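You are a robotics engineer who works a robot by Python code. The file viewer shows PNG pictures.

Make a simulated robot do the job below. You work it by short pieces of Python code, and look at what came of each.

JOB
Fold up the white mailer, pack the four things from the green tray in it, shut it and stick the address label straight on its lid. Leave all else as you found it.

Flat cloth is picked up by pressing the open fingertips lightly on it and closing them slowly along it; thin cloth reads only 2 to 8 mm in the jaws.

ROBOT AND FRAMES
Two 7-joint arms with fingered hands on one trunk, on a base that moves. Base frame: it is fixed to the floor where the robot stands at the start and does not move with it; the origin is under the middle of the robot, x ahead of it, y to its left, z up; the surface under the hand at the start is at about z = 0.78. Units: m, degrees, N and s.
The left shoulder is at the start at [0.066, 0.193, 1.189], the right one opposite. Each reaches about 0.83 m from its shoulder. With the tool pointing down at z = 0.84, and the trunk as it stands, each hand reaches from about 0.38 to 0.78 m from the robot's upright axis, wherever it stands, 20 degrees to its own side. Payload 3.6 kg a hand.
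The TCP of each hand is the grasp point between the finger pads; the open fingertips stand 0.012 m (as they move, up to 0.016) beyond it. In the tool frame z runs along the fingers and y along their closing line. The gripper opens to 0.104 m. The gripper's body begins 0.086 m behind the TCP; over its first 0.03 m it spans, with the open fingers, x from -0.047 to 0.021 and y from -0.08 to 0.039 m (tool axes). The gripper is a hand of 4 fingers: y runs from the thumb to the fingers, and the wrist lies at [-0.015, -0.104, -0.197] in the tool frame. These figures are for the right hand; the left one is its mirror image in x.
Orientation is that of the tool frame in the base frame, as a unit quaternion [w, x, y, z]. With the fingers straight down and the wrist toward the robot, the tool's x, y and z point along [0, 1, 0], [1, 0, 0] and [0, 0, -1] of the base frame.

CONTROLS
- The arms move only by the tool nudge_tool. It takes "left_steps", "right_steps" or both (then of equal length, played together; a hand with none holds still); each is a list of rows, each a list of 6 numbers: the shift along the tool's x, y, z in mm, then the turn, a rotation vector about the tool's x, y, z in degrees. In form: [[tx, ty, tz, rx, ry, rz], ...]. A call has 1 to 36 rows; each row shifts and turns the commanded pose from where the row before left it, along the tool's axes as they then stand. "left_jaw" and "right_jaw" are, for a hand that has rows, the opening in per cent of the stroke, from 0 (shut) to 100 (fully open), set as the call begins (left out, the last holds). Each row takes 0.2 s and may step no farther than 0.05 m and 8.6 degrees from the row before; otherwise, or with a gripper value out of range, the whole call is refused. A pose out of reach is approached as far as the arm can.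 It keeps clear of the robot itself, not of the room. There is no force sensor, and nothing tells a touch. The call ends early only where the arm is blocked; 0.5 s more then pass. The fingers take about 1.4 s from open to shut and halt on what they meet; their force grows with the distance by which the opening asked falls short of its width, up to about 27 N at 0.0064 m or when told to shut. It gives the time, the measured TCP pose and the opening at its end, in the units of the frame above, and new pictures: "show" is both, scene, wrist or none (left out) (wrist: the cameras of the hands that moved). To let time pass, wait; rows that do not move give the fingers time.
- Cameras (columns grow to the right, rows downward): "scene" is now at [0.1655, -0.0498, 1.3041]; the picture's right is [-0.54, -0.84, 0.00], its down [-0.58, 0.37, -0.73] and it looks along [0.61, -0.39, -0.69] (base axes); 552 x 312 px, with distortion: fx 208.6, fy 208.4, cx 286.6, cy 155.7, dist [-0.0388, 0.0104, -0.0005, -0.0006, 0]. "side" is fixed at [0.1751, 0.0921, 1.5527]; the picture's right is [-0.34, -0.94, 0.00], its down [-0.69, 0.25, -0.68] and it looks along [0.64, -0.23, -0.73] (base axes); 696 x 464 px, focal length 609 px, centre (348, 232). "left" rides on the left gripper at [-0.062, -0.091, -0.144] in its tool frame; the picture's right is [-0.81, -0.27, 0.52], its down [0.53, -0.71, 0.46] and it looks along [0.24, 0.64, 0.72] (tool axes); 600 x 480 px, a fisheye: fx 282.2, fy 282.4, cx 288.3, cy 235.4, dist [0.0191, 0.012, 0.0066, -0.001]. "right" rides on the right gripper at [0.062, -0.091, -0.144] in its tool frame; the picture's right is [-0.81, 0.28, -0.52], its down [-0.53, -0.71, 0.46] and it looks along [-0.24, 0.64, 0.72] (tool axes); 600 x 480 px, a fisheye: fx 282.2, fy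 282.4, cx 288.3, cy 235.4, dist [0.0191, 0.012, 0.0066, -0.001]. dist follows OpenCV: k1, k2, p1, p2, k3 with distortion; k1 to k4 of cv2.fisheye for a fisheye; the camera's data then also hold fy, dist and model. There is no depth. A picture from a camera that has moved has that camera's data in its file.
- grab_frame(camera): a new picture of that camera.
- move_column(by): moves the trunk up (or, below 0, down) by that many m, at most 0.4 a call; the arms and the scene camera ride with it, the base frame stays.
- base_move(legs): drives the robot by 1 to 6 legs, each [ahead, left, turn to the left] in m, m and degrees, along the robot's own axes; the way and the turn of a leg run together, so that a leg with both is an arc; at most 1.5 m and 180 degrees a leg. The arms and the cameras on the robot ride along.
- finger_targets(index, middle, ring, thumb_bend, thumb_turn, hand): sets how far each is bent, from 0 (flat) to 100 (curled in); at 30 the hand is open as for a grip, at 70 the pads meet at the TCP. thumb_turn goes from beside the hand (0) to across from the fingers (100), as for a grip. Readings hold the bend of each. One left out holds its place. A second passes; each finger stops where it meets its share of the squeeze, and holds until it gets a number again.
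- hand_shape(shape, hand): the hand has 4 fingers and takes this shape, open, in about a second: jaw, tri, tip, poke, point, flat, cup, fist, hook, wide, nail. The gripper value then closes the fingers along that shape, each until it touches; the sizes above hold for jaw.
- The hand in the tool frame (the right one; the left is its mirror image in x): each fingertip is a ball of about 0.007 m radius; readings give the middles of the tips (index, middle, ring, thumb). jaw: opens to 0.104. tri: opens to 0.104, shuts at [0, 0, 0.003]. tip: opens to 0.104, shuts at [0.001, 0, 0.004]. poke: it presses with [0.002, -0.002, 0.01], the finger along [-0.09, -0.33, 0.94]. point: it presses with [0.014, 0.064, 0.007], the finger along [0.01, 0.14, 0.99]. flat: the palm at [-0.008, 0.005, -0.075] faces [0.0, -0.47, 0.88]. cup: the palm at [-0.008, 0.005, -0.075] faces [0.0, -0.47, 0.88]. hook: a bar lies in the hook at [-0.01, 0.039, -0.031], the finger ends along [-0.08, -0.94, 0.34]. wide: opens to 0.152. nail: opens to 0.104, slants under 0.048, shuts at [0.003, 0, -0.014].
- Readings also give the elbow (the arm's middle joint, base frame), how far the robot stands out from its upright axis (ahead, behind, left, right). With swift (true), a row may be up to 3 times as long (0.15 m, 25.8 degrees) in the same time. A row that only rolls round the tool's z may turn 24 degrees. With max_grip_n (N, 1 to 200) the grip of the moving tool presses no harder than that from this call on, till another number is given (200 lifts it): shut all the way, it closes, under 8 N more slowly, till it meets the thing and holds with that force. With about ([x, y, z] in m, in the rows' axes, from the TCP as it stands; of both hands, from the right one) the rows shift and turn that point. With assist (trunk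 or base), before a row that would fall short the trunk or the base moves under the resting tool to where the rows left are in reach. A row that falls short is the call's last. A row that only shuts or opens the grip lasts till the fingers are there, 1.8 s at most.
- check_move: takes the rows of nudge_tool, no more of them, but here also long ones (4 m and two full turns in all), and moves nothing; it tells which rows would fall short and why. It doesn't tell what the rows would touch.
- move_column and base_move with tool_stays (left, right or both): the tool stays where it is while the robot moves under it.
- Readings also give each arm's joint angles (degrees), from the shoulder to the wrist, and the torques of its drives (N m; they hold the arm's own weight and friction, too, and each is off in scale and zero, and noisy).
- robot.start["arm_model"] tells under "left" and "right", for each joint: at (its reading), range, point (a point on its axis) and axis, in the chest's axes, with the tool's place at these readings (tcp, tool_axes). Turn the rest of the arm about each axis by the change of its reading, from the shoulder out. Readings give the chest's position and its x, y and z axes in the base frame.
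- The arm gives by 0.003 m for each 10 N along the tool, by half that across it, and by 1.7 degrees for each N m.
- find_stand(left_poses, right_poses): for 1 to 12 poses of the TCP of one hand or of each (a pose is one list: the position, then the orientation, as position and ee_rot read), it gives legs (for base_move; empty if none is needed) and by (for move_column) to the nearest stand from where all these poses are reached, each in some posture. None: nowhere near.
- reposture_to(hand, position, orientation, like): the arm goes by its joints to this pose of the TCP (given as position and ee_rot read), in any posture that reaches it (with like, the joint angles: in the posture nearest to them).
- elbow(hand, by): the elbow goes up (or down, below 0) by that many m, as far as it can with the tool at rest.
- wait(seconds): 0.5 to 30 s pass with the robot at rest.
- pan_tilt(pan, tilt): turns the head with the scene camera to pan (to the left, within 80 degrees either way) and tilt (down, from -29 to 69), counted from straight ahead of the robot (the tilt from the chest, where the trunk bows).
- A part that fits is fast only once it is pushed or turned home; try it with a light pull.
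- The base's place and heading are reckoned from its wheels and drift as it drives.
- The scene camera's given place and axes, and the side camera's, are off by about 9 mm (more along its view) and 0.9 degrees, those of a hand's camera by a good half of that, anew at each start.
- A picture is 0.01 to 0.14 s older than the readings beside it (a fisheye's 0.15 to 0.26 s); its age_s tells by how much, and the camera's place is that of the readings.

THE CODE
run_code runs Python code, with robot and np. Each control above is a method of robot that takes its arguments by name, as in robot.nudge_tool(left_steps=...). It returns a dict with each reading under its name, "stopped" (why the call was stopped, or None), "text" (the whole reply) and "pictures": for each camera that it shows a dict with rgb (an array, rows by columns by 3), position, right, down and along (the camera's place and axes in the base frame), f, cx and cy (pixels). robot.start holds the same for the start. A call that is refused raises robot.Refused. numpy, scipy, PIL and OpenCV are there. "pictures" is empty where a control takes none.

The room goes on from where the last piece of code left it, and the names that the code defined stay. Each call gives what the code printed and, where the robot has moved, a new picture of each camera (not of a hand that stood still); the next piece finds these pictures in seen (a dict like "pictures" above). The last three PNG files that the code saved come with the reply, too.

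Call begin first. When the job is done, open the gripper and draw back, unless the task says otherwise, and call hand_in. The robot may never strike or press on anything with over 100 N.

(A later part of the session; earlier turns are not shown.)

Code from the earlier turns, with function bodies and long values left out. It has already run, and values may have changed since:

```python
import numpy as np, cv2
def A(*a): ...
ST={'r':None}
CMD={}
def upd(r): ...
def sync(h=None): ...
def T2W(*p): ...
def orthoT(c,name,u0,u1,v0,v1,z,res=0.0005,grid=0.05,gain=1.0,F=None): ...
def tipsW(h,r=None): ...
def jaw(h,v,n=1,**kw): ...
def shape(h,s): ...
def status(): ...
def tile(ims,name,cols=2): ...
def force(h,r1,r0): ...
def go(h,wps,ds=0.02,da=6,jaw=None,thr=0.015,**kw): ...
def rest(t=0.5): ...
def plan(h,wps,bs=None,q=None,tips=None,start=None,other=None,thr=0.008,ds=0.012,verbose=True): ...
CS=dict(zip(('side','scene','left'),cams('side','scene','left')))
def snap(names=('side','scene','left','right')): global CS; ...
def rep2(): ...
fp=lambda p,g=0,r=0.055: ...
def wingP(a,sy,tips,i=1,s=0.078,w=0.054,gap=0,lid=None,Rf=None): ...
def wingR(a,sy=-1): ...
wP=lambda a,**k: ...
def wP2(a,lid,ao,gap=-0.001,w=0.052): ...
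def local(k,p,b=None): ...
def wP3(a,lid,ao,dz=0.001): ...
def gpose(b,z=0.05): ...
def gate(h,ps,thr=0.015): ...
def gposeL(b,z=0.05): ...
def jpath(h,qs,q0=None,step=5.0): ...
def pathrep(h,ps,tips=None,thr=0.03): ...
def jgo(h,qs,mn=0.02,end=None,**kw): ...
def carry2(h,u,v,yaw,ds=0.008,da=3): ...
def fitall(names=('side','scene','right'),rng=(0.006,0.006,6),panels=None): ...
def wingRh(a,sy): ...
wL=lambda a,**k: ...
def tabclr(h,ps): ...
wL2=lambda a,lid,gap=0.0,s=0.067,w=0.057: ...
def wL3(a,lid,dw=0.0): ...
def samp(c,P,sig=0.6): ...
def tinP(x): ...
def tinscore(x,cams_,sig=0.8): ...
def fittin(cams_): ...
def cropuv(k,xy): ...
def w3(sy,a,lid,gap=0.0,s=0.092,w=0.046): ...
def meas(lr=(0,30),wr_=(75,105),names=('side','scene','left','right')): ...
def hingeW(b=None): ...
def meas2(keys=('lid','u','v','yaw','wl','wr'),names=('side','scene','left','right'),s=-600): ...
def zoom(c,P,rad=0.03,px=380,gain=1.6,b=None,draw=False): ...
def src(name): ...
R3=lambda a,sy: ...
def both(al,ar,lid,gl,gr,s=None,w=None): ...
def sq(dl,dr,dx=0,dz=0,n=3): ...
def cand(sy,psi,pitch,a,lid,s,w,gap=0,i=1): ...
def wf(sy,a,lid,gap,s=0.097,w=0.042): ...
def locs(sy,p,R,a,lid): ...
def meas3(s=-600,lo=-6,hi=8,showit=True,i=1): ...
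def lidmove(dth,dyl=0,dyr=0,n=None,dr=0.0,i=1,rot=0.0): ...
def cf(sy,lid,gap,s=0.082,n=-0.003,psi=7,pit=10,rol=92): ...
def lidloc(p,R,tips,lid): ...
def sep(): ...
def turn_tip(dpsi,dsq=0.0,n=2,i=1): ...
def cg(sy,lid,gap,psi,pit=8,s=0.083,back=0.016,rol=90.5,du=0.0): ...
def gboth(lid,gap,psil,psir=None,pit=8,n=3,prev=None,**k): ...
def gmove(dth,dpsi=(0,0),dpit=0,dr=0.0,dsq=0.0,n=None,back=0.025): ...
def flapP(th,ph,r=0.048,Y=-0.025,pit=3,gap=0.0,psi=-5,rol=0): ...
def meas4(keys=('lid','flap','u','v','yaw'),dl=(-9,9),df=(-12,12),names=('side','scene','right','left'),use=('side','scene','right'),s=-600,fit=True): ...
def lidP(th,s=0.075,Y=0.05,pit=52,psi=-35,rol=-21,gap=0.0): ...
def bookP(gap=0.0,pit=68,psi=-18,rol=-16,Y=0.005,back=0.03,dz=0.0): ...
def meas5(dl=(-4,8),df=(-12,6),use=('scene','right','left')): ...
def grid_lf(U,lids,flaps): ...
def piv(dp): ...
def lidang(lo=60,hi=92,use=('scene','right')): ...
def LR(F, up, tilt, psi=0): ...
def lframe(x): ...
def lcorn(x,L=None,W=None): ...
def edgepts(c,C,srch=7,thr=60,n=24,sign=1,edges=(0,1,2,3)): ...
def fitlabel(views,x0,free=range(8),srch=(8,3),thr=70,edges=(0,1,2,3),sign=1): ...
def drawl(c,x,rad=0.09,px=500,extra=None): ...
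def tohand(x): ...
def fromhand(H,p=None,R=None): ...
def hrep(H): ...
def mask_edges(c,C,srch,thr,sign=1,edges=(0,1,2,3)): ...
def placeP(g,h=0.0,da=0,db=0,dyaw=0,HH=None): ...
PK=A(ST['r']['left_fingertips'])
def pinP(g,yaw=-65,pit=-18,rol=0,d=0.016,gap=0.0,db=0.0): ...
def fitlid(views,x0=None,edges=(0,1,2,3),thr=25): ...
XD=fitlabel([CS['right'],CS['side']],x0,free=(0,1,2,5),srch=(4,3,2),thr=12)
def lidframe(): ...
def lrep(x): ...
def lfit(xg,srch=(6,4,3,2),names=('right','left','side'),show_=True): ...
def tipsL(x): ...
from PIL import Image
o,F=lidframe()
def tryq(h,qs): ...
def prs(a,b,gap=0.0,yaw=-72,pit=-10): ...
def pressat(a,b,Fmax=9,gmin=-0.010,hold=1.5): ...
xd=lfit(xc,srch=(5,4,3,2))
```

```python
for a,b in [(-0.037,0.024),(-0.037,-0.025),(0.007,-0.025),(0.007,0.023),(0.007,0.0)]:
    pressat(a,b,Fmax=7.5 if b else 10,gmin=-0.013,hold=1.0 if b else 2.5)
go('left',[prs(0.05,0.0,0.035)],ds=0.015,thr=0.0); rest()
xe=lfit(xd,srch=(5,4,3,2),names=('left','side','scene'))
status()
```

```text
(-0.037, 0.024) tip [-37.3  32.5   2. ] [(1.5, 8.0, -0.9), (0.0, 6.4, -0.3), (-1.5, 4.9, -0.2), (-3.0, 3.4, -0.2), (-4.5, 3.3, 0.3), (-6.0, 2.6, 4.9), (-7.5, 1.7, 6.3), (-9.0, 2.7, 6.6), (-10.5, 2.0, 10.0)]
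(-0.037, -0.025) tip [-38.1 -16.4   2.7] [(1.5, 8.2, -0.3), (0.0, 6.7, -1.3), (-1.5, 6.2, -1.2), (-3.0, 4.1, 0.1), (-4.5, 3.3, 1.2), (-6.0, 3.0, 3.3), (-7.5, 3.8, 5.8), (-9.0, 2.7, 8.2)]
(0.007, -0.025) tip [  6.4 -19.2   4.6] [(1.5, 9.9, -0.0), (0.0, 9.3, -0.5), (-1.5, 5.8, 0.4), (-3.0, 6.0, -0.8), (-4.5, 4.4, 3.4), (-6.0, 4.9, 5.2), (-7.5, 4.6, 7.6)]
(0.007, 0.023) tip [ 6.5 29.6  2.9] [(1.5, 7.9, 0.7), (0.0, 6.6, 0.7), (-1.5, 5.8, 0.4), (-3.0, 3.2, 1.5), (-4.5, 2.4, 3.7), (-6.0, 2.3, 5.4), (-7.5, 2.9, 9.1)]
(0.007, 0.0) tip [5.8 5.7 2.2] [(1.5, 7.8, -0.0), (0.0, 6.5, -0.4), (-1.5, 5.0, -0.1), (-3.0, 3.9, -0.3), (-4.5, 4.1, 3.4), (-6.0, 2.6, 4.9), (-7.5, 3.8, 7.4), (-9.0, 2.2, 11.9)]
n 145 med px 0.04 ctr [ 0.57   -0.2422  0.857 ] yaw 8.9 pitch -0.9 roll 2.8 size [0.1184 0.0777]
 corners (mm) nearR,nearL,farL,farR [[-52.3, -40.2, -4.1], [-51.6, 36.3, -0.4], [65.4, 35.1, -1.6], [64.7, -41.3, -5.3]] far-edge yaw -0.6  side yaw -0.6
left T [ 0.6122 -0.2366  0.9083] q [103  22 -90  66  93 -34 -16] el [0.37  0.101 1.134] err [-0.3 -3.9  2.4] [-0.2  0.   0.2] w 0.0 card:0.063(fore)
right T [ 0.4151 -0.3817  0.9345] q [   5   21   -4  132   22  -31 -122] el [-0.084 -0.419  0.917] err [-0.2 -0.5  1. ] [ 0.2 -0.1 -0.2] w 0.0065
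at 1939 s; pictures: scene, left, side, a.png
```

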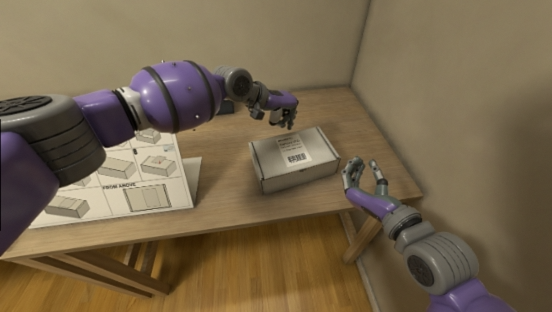

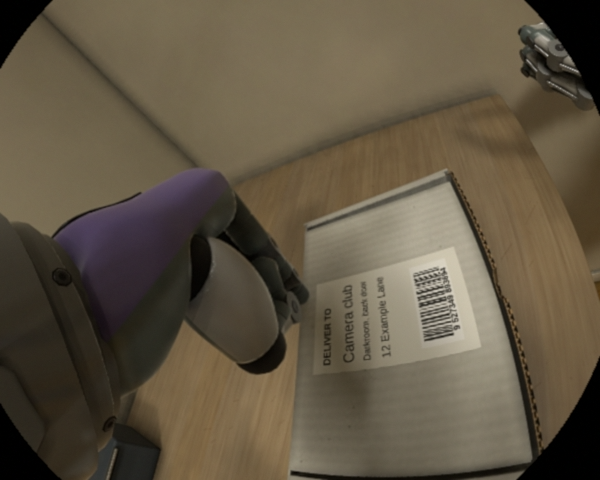

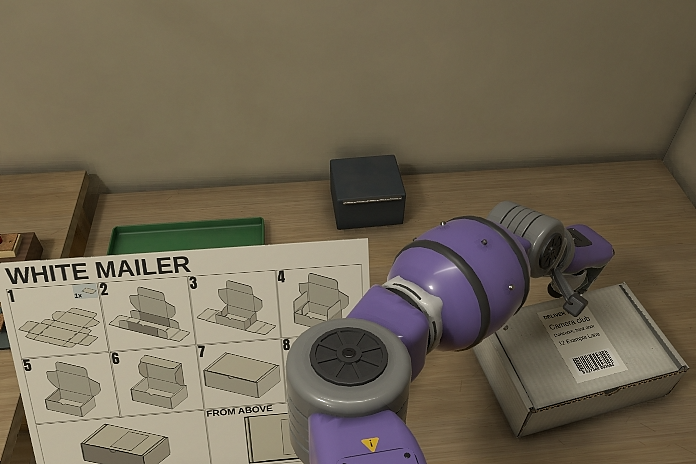

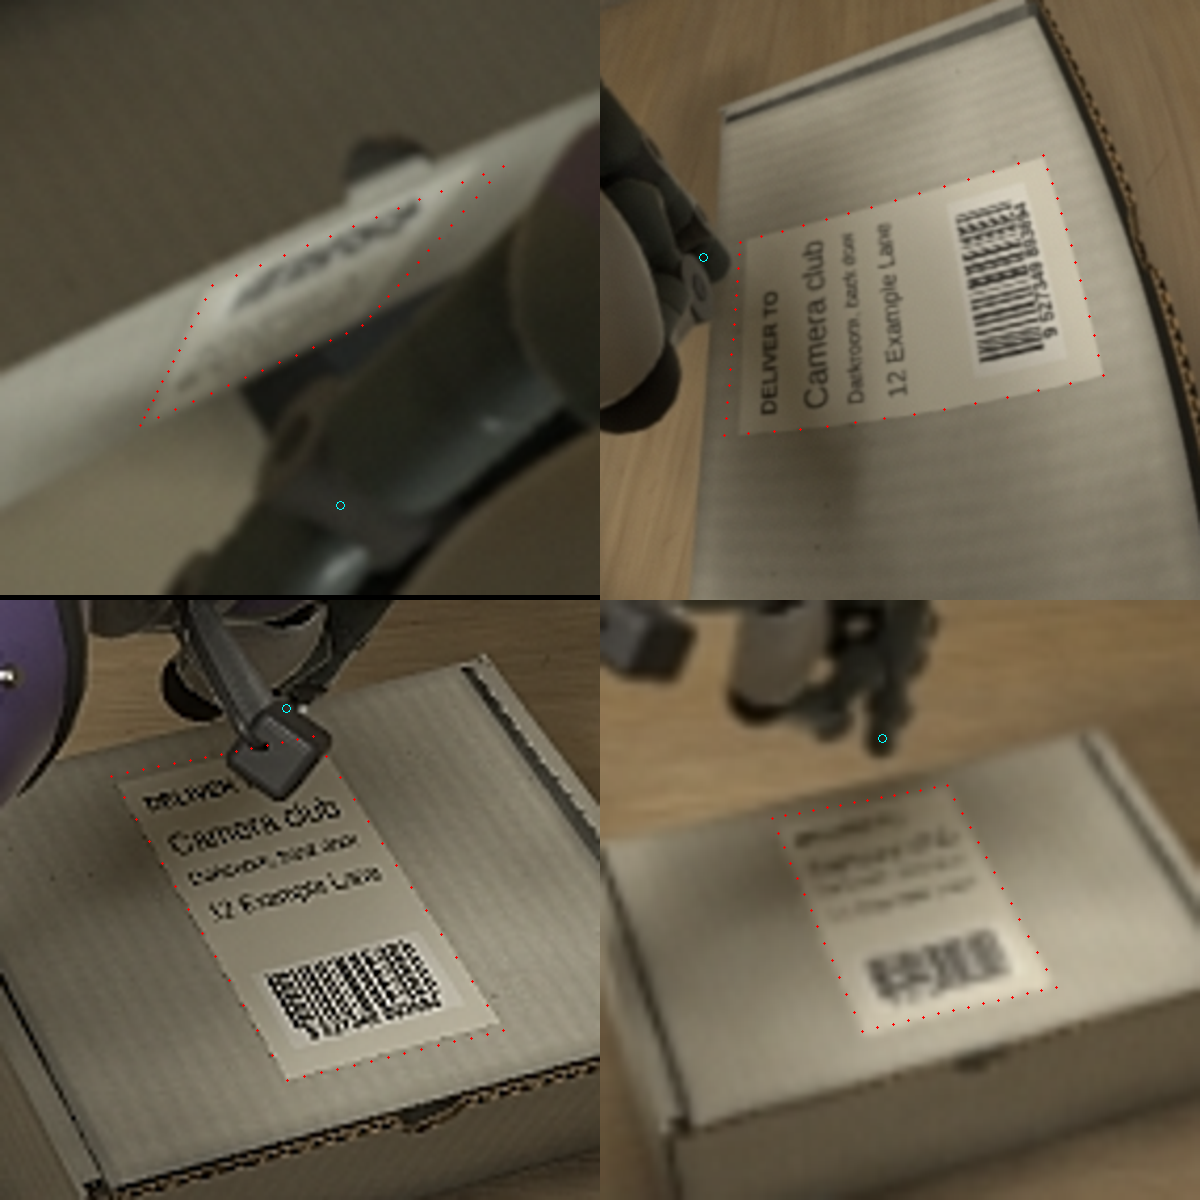

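```python
snap(); S0=CS['side']['rgb'].copy(); L0=CS['left']['rgb'].copy()
go('left',[prs(0.02,0.008,0.015),prs(0.007,0.008,0.003)],ds=0.015,thr=0.0); rest()
r0=ST['r']
for g in (0.0,-0.002,-0.0035,-0.005):
    go('left',[prs(0.007,0.008,g)],thr=0.0); rest()
    Fv=force('left',ST['r'],r0); print(g,Fv.round(1),((tipsW('left')[0]-o)@F*1000).round(1))
    if Fv[2]>2.5: break
for b in (0.004,0.0,-0.004,-0.008,-0.012):
    go('left',[prs(0.007,b,g)],thr=0.0); rest()
    Fv=force('left',ST['r'],r0); print(b,Fv.round(1),((tipsW('left')[0]-o)@F*1000).round(1))
go('left',[prs(0.007,-0.012,0.015),prs(0.05,0.0,0.035)],ds=0.012,thr=0.0); rest()
snap(); S1=CS['side']['rgb'].copy()
import cv2
def crop(I): return cv2.resize(np.clip(I[270:440,470:696].astype(float)*1.4,0,255).astype(np.uint8),None,fx=3,fy=3,interpolation=cv2.INTER_CUBIC)
D=np.clip(128+3*(S1.astype(float)-S0),0,255).astype(np.uint8)
Image.fromarray(np.vstack([np.hstack([crop(S0),crop(S1)]),np.hstack([cv2.resize(D[270:440,470:696],None,fx=3,fy=3)]*2)])).save('a.png')
def shift(A_,B_,y0,y1,x0,x1):
    a=cv2.cvtColor(A_[y0:y1,x0:x1],cv2.COLOR_RGB2GRAY).astype(np.float32); b=cv2.cvtColor(B_[y0:y1,x0:x1],cv2.COLOR_RGB2GRAY).astype(np.float32)
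    W=np.eye(2,3,dtype=np.float32); cc,W=cv2.findTransformECC(a,b,W,cv2.MOTION_TRANSLATION); return round(cc,3),W[:,2].round(2)
print('label',shift(S0,S1,335,385,560,630),'box corner L',shift(S0,S1,395,440,505,560),'box corner R',shift(S0,S1,350,400,660,696))
```

```text
0.0 [ 0.4 -0.5 -1. ] [ 6.8 12.7  7.3]
-0.002 [-0.1  1.   0.9] [ 6.5 12.5  4.9]
-0.0035 [0.6 0.2 1.3] [ 6.3 13.6  4.6]
-0.005 [0.1 1.3 4.9] [ 5.4 14.1  4.6]
0.004 [-0.5  2.2  4.1] [ 5.7 10.7  4.5]
0.0 [-0.3  0.3  3.6] [5.6 3.9 3. ]
-0.004 [ 1.1 -0.1  4.2] [ 7.8 -1.   2. ]
-0.008 [ 1.5 -0.8  1.6] [ 4.3 -1.   4.6]
-0.012 [ 0.9 -0.7 -0. ] [ 5.2 -3.7  4.1]
label (1.0, array([ 0.01, -0.01], dtype=float32)) box corner L (1.0, array([ 0.02, -0.03], dtype=float32)) box corner R (1.0, array([0.02, 0.  ], dtype=float32))
at 1953 s; pictures: scene, side, a.png
```

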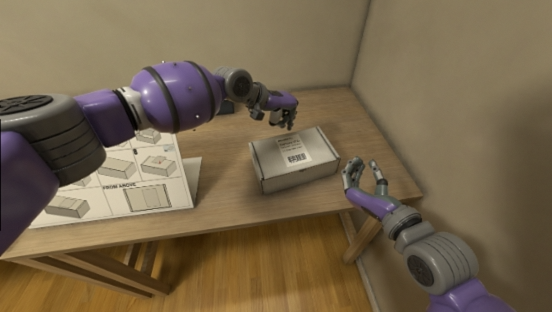

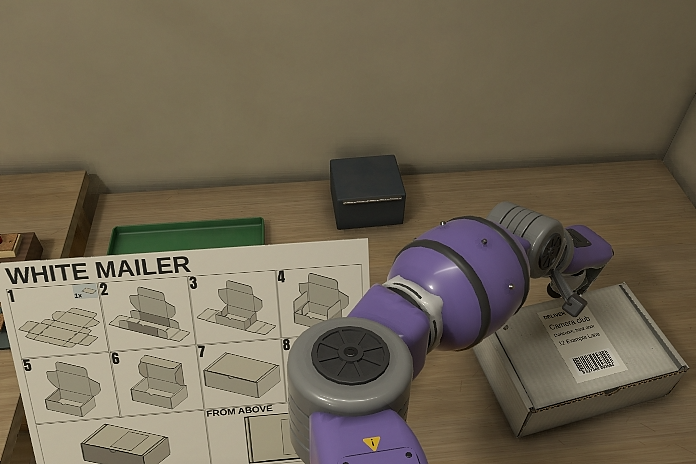

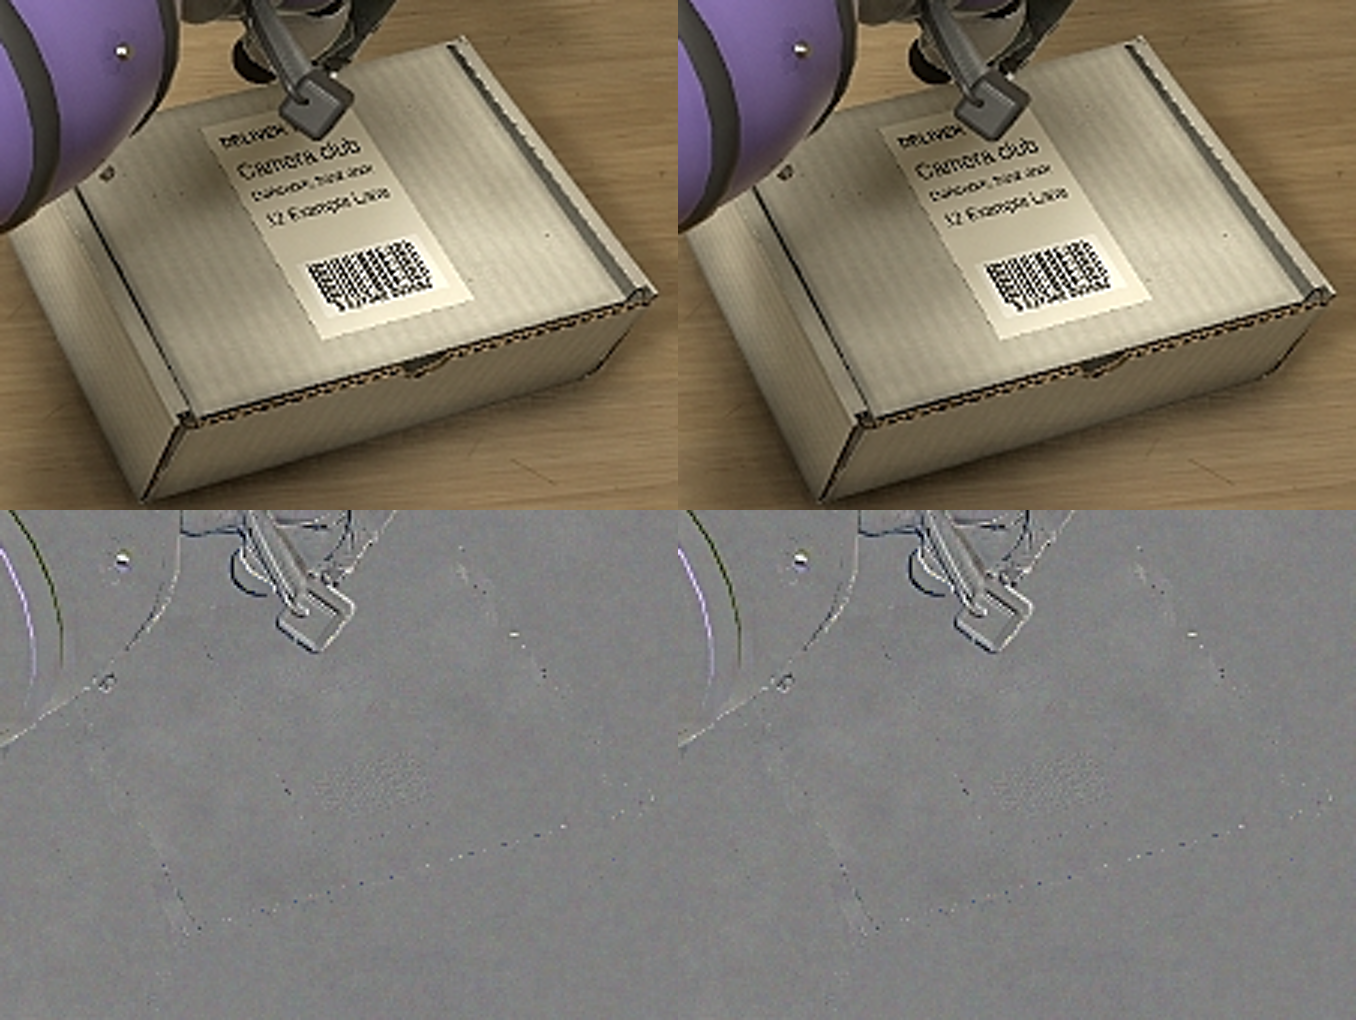

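```python
pL,RL=CMD['left']
wp=[(T2W(A(0.57,-0.19,0.97)),RL),(T2W(A(0.47,-0.13,0.99)),RL)]
plan('left',wp,thr=0.06)
for qs in [[[85,35,-75,105,50,-40,30],[45,38,-40,132,10,-55,100]],[[85,35,-75,105,50,-40,30],[45,38,-40,132,10,-55,100],[5,35,-15,138,0,-30,95],[-32,35,16,137,0,-20,90]]]:
    tryq('left',qs)
```

```text
0 q [111  36 -93  88  89 -37  -3]    | index_tip/lid:42 index/lid:52 index_tip/b:58
1 q [114  55 -95 118  76 -39  15]    | 
left end [ 0.456 -0.181  0.981] [ 54  45 -51 132   6 -54 113] IK0  other 0.081 | index_tip/lid:19 index/lid:28 index_tip/flap:29 index_tip/f:36 index/flap:39 thumb/lid:42 index/f:44 thumb/flap:48
left end [0.341 0.092 0.86 ] [-43  69   8 137 -52 -39 160] IK0  other 0.083 | index_tip/lid:19 index/lid:28 index_tip/flap:30 index_tip/f:36 index/flap:39 thumb/lid:42 index/f:44 thumb/flap:48
at 1953 s; pictures: none, as the robot has not moved
```

```python
go('left',wp,ds=0.02,thr=0.02); rest(); status()
for qs in [[[85,45,-72,125,45,-45,55],[45,38,-40,132,10,-55,100]],[[85,45,-72,125,45,-45,55],[45,38,-40,132,10,-55,100],[5,35,-15,138,0,-30,95]]]:
    tryq('left',qs)
```

```text
left T [ 0.4713 -0.1329  0.9892] q [114  54 -95 117  75 -39  16] el [0.307 0.258 1.191] err [ 1.3 -2.9 -0.8] [-0.2  0.   0.2] w 0.0 
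right T [ 0.4147 -0.3815  0.9343] q [   5   20   -4  132   22  -31 -123] el [-0.088 -0.415  0.913] err [-0.6 -0.3  0.8] [ 0.2 -0.2 -0.1] w 0.0065 
left end [ 0.456 -0.181  0.981] [ 60  48 -59 132   4 -53 120] IK0  other 0.089 | 
left end [ 0.403 -0.098  0.946] [ 25  60 -44 138 -34 -40 146] IK0  other 0.090 |
at 1956 s; pictures: scene, left, side
```

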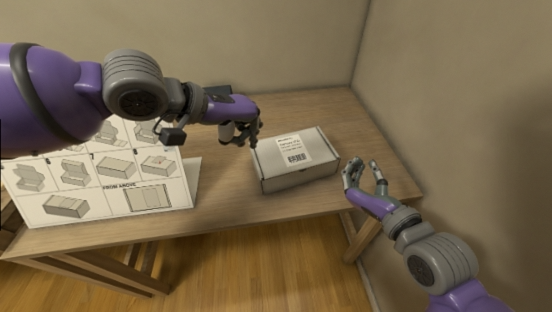

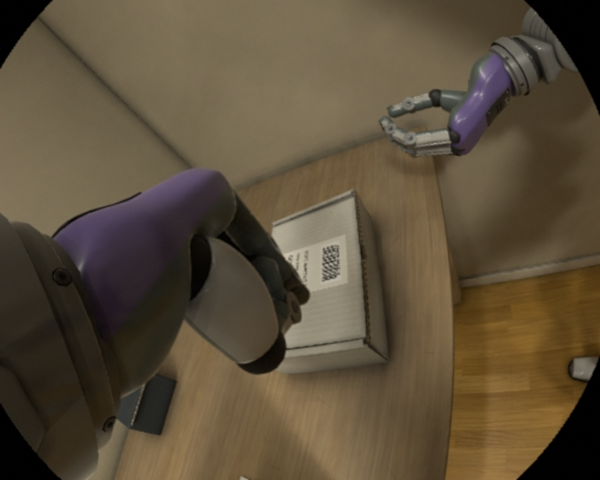

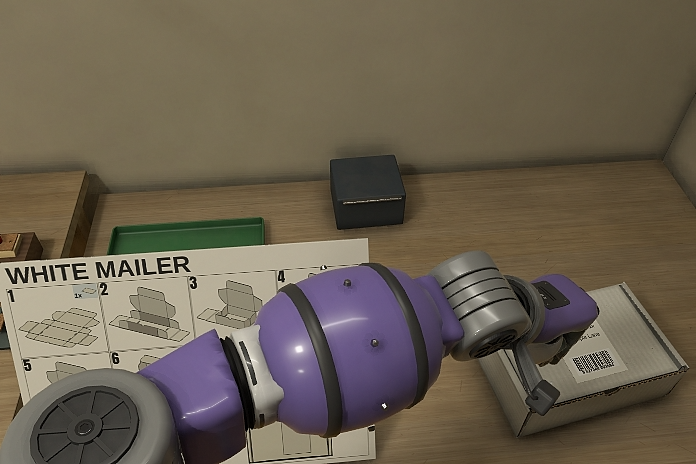

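```python
jgo('left',[[85,45,-72,125,45,-45,55],[45,38,-40,132,10,-55,100]],mn=0.03); status()
upd(robot.elbow(hand='left',by=-0.05)); sync('left') if sync.__code__.co_argcount else sync()
status()
for qs in [[[5,30,-12,137,0,-35,95]],[[5,30,-12,137,0,-35,95],[-25,28,10,137,0,-25,90]]]:
    tryq('left',qs)
```

```text
left end [ 0.456 -0.181  0.981] [ 60  48 -59 132   4 -53 120] IK0  other 0.089 | 
left T [ 0.4577 -0.1853  0.9811] q [ 59  46 -58 132   4 -54 118] el [0.241 0.242 1.015] err [ 1.5 -4.3  0.1] [-0.2 -0.   0. ] w 0.0 
right T [ 0.4147 -0.3816  0.9343] q [   5   20   -4  132   22  -31 -123] el [-0.088 -0.415  0.913] err [-0.6 -0.4  0.8] [ 0.2 -0.2 -0.1] w 0.0065 
left T [ 0.4577 -0.185   0.9811] q [ 46  38 -42 132   9 -56 101] el [0.202 0.216 0.964] err [0. 0. 0.] [0. 0. 0.] w 0.0 
right T [ 0.4147 -0.3815  0.9344] q [   5   20   -4  133   22  -31 -123] el [-0.088 -0.415  0.913] err [-0.6 -0.3  0.9] [ 0.2 -0.2 -0.1] w 0.0065 
left end [ 0.423 -0.08   0.937] [ 10  42 -21 137 -15 -37 118] IK0  other 0.147 | 
left end [0.352 0.064 0.854] [-27  43   4 137 -27 -29 126] IK0  other 0.147 |
at 1962 s; pictures: scene, left, side
```

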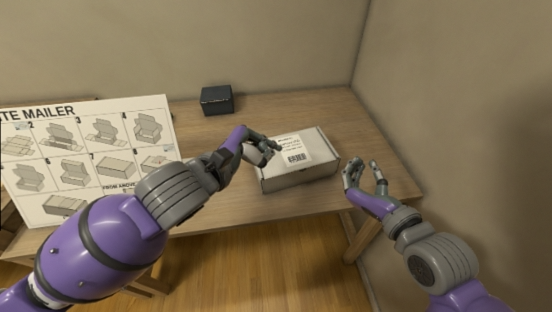

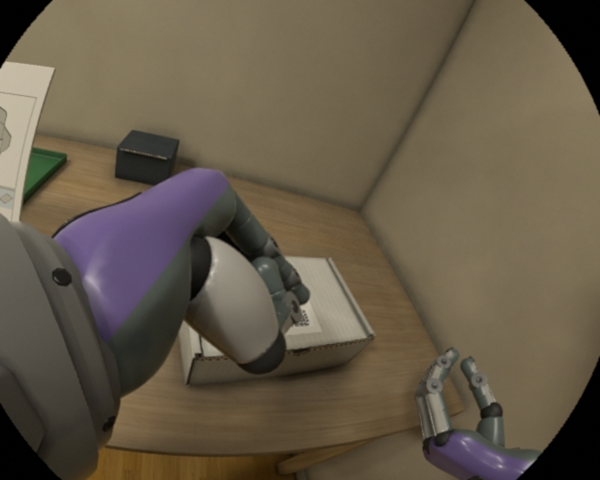

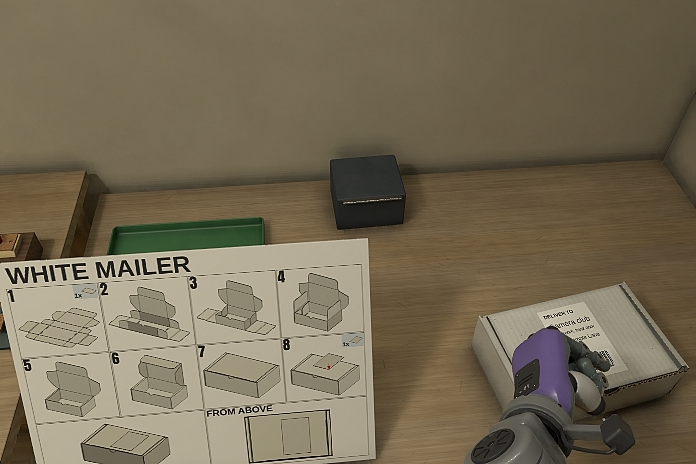

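```python
jgo('left',[[5,30,-12,137,0,-35,95]],mn=0.03); status()
shape('left','jaw')
jaw('left',100,n=2); jaw('right',100,n=2,max_grip_n=200)
rest(15)
status()
snap()
Sf=CS['side']['rgb']; Ss=robot.start['pictures']['side']['rgb']
Image.fromarray(np.vstack([Ss,Sf])).save('a.png')
Image.fromarray(np.hstack([cv2.resize(np.clip(Sf[230:464,0:390]*1.3,0,255).astype(np.uint8),None,fx=3,fy=3,interpolation=cv2.INTER_CUBIC)])).save('b.png')
orthoT(CS['side'],'o1.png',0.44,0.69,-0.39,-0.09,0.856,0.0003,0.02,1.4)
print('label shift since rub',shift(S1,Sf,335,385,560,630),'box',shift(S1,Sf,395,440,505,560))
```

```text
left end [ 0.423 -0.08   0.937] [ 10  42 -21 137 -15 -37 118] IK0  other 0.147 | 
left T [ 0.4217 -0.0801  0.9355] q [ 10  42 -21 137 -14 -37 118] el [0.061 0.266 0.965] err [-1.1 -0.2 -1.2] [ 0.2  0.2 -0.4] w 0.0 
right T [ 0.4147 -0.3815  0.9343] q [   5   20   -4  132   22  -31 -123] el [-0.088 -0.415  0.913] err [-0.6 -0.3  0.8] [ 0.2 -0.2 -0.1] w 0.0065 
left T [ 0.4217 -0.0801  0.9354] q [ 10  42 -21 137 -14 -37 118] el [0.061 0.266 0.965] err [-1.1 -0.2 -1.3] [ 0.2  0.2 -0.4] w 0.0971 
right T [ 0.4147 -0.3815  0.9344] q [   5   20   -4  132   22  -31 -123] el [-0.088 -0.415  0.913] err [-0.6 -0.3  0.9] [ 0.2 -0.2 -0.1] w 0.1032 
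label shift since rub (0.613, array([-0.03,  0.02], dtype=float32)) box (0.919, array([0.18, 0.12], dtype=float32))
at 1984 s; pictures: scene, right, left, side, a.png, b.png, o1.png
```

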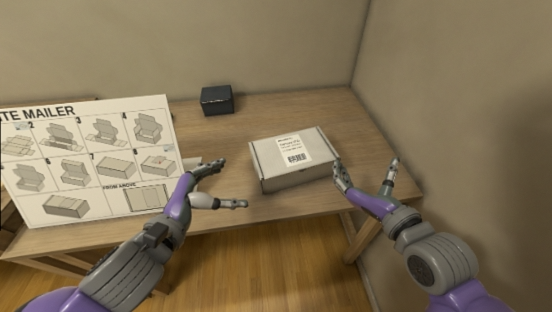

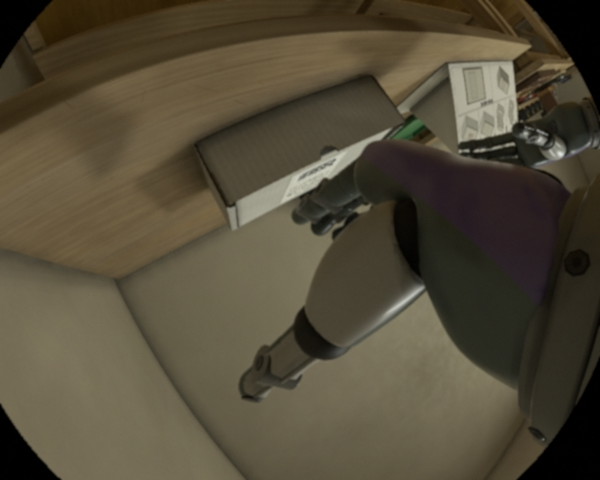

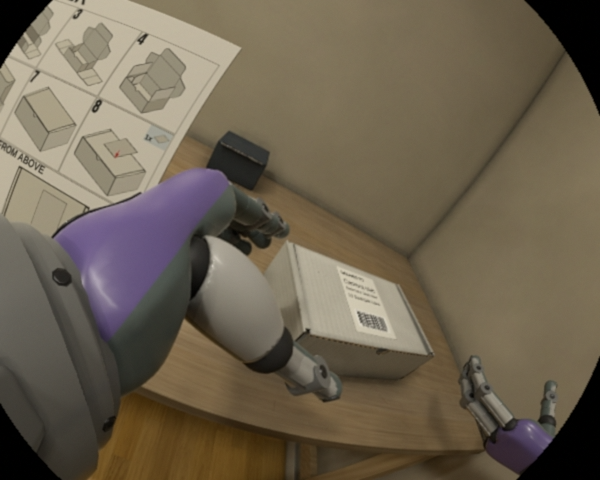

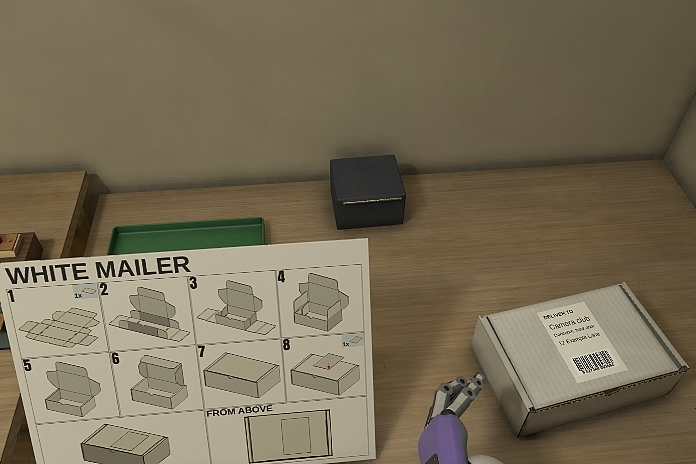

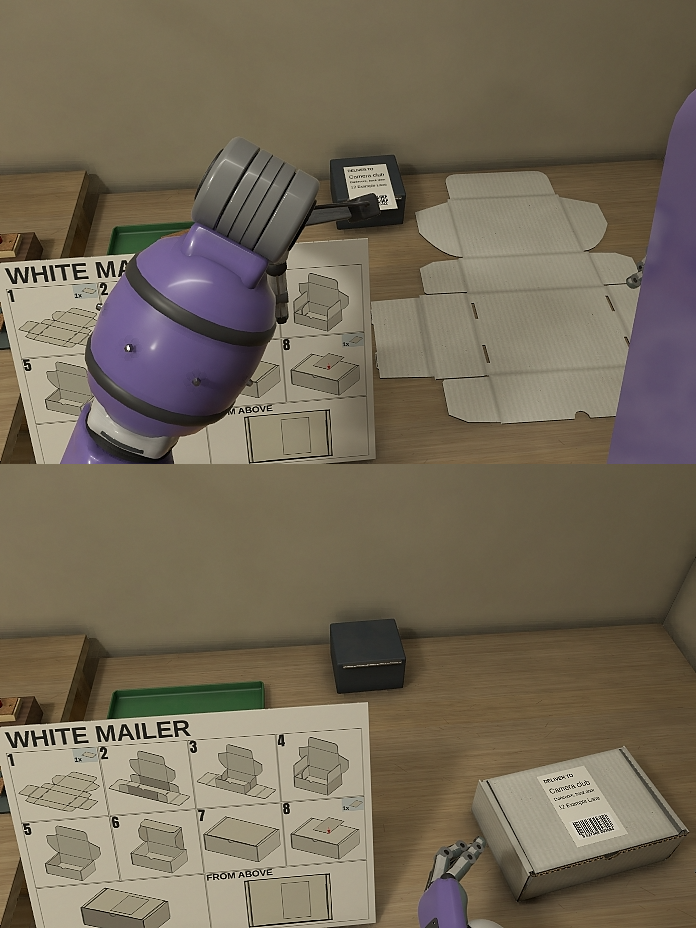

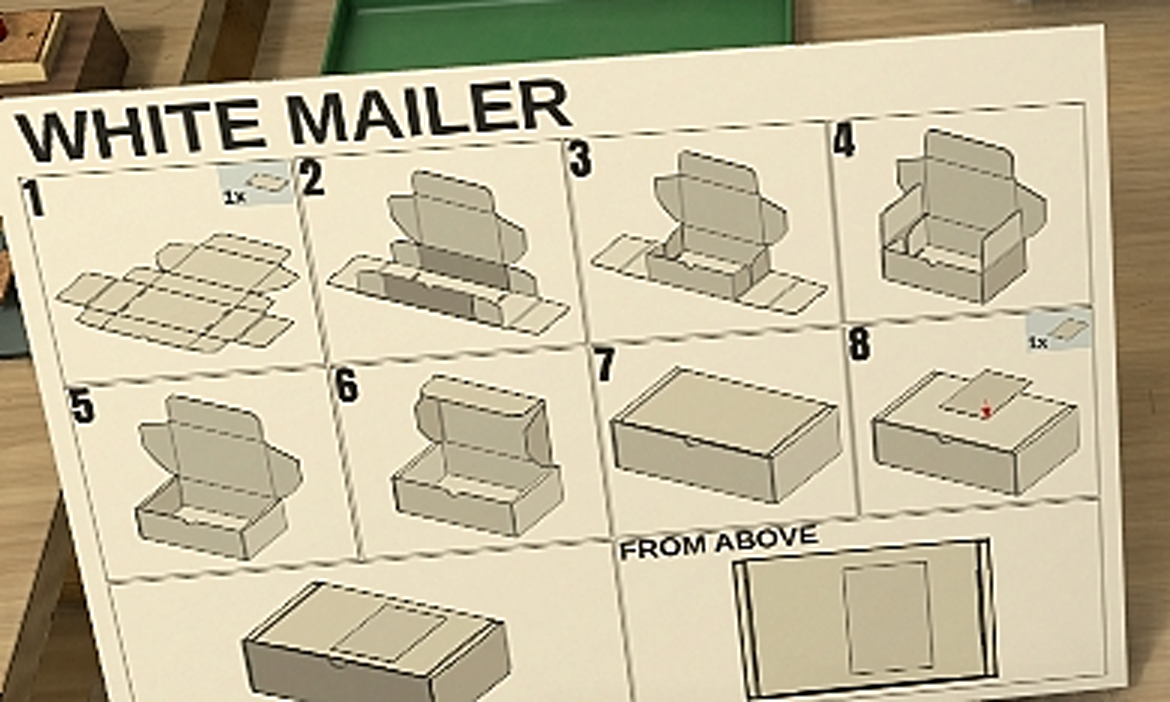

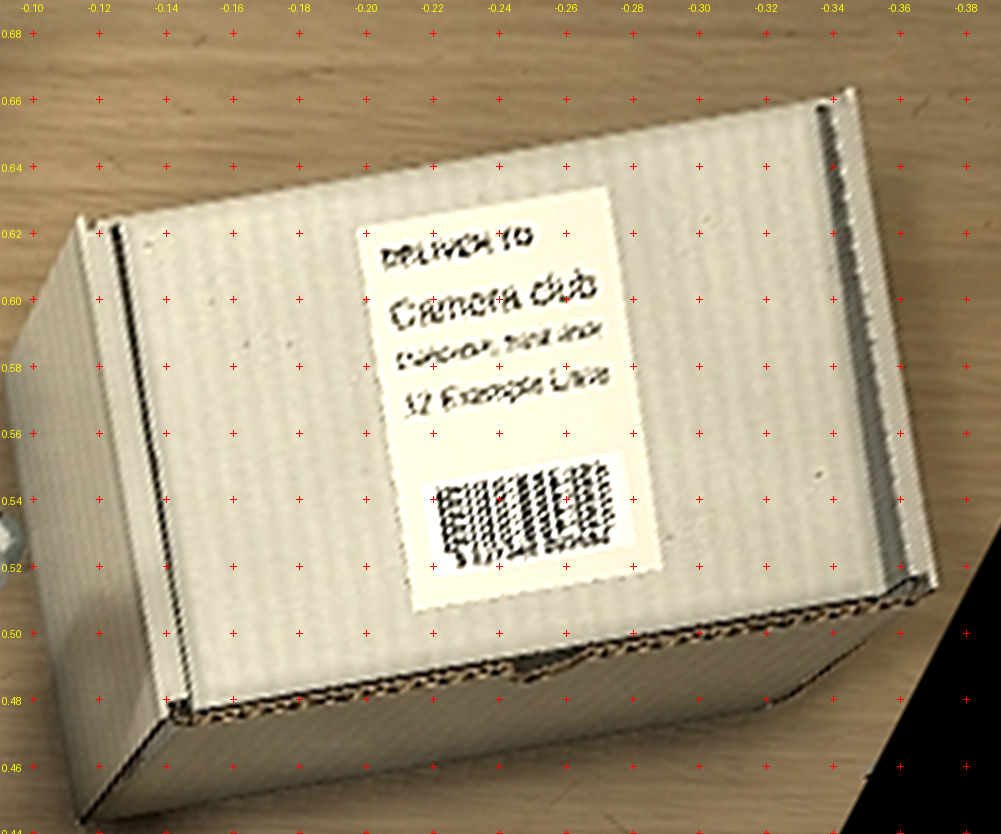

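```python
print(ST['r']['trunk travel left (down, up)'])
upl=ST['r']['trunk travel left (down, up)'][1]
if upl>0.05:
    r=upd(robot.move_column(by=min(0.08,upl-0.01))); print(ST['r']['stopped'])
    sync('left'); sync('right')
rest(2); status()
for h in ('left','right'):
    P=(tipsW(h)-XD[:3])@lframe(XD)
    d=np.linalg.norm(np.maximum(np.abs(P-A(0,0,-0.04))-A(0.078,0.118,0.042),0),axis=1); print(h,'tips to box',d.round(3))
snap()
Sg=CS['side']['rgb']
print('box',shift(Sf,Sg,350,400,660,696),'dispenser',shift(Ss,Sg,205,235,335,410),'card',shift(Ss,Sg,255,300,0,70),'tray',shift(Ss,Sg,220,250,100,135))
```

```text
[-0.43, 0.106]
None
left T [ 0.4226 -0.0804  1.017 ] q [ -2  20  -8 130  12 -36  77] el [-0.002  0.176  0.994] err [0.8 1.2 2.2] [ 0.  -0.1  0.1] w 0.0971 
right T [ 0.4159 -0.3829  1.0142] q [  5  39 -20 125  -7 -27 -79] el [-0.069 -0.501  1.036] err [ 1.  -0.7  1.7] [-0.1  0.   0.1] w 0.1032 wallR:0.054(upper)
left tips to box [0.181 0.169 0.163 0.184]
right tips to box [0.135 0.145 0.157 0.224]
box (0.999, array([0.  , 0.02], dtype=float32)) dispenser (0.527, array([-0.23, -0.74], dtype=float32)) card (1.0, array([-0.01,  0.01], dtype=float32)) tray (1.0, array([-0.06,  0.01], dtype=float32))
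at 1991 s; pictures: scene, right, left, side
```

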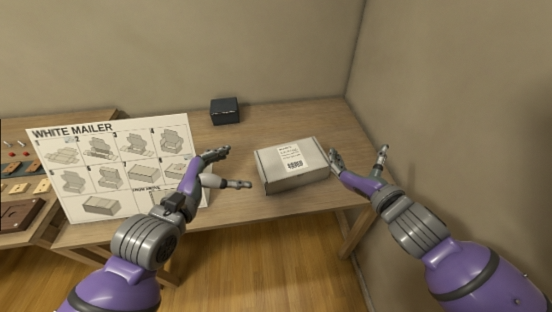

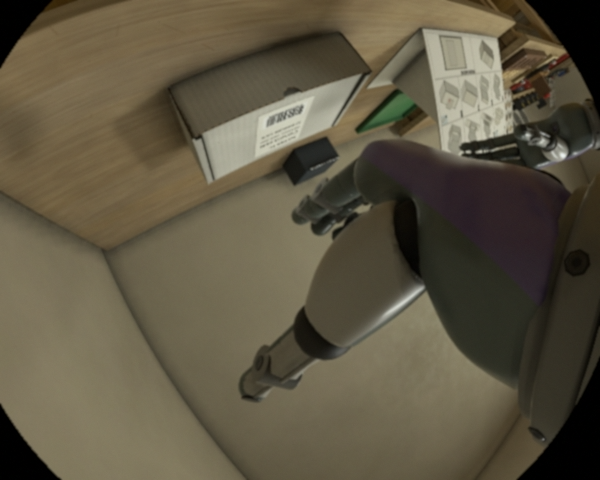

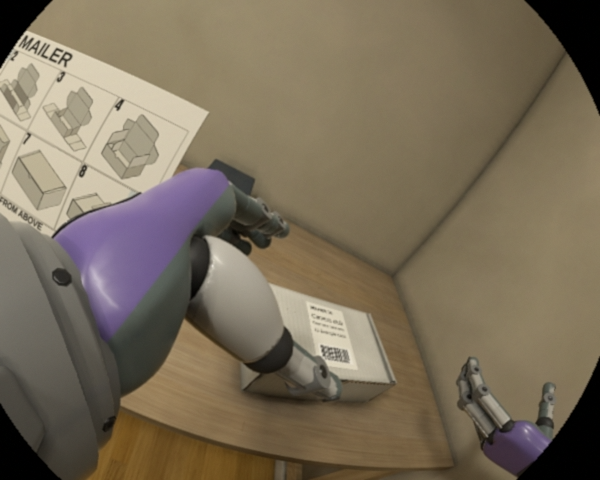

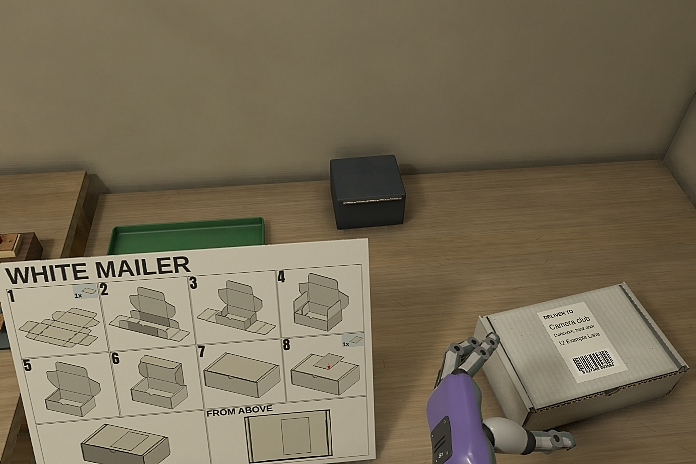

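```python
I=CS['right']['rgb']
Image.fromarray(cv2.resize(np.clip(I[60:170,340:480]*1.8,0,255).astype(np.uint8),None,fx=7,fy=7,interpolation=cv2.INTER_CUBIC)).save('a.png')
orthoT(CS['right'],'o1.png',0.55,1.05,-0.1,0.6,0.785,0.0008,0.05,1.8)
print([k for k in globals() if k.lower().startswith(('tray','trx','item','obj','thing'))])
```

```text
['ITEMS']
at 1991 s; pictures: a.png, o1.png
```

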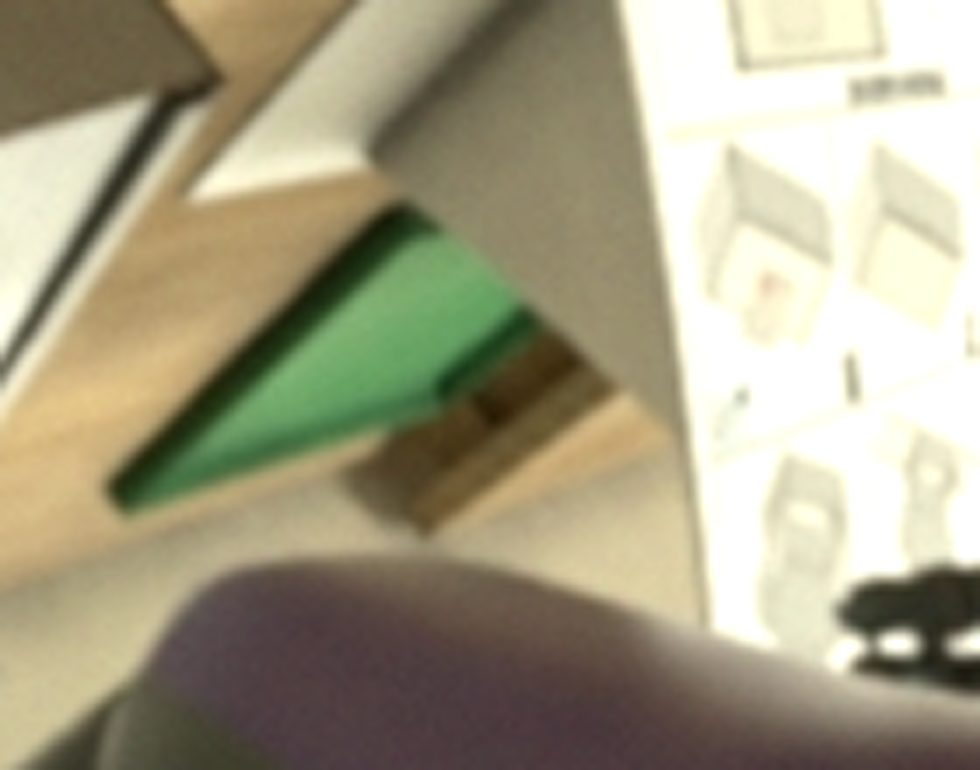

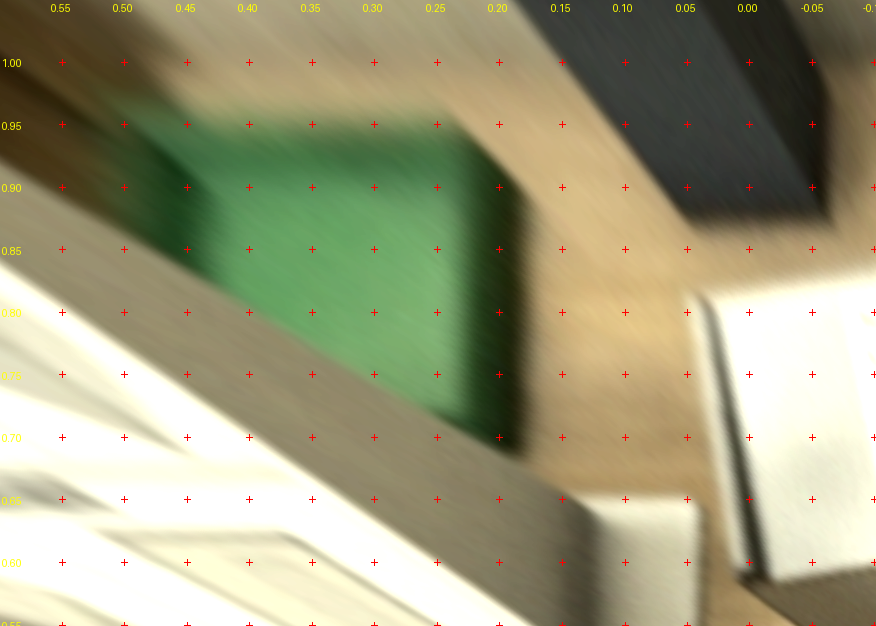

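Request:
hand_in()

```text
Handed in.
```

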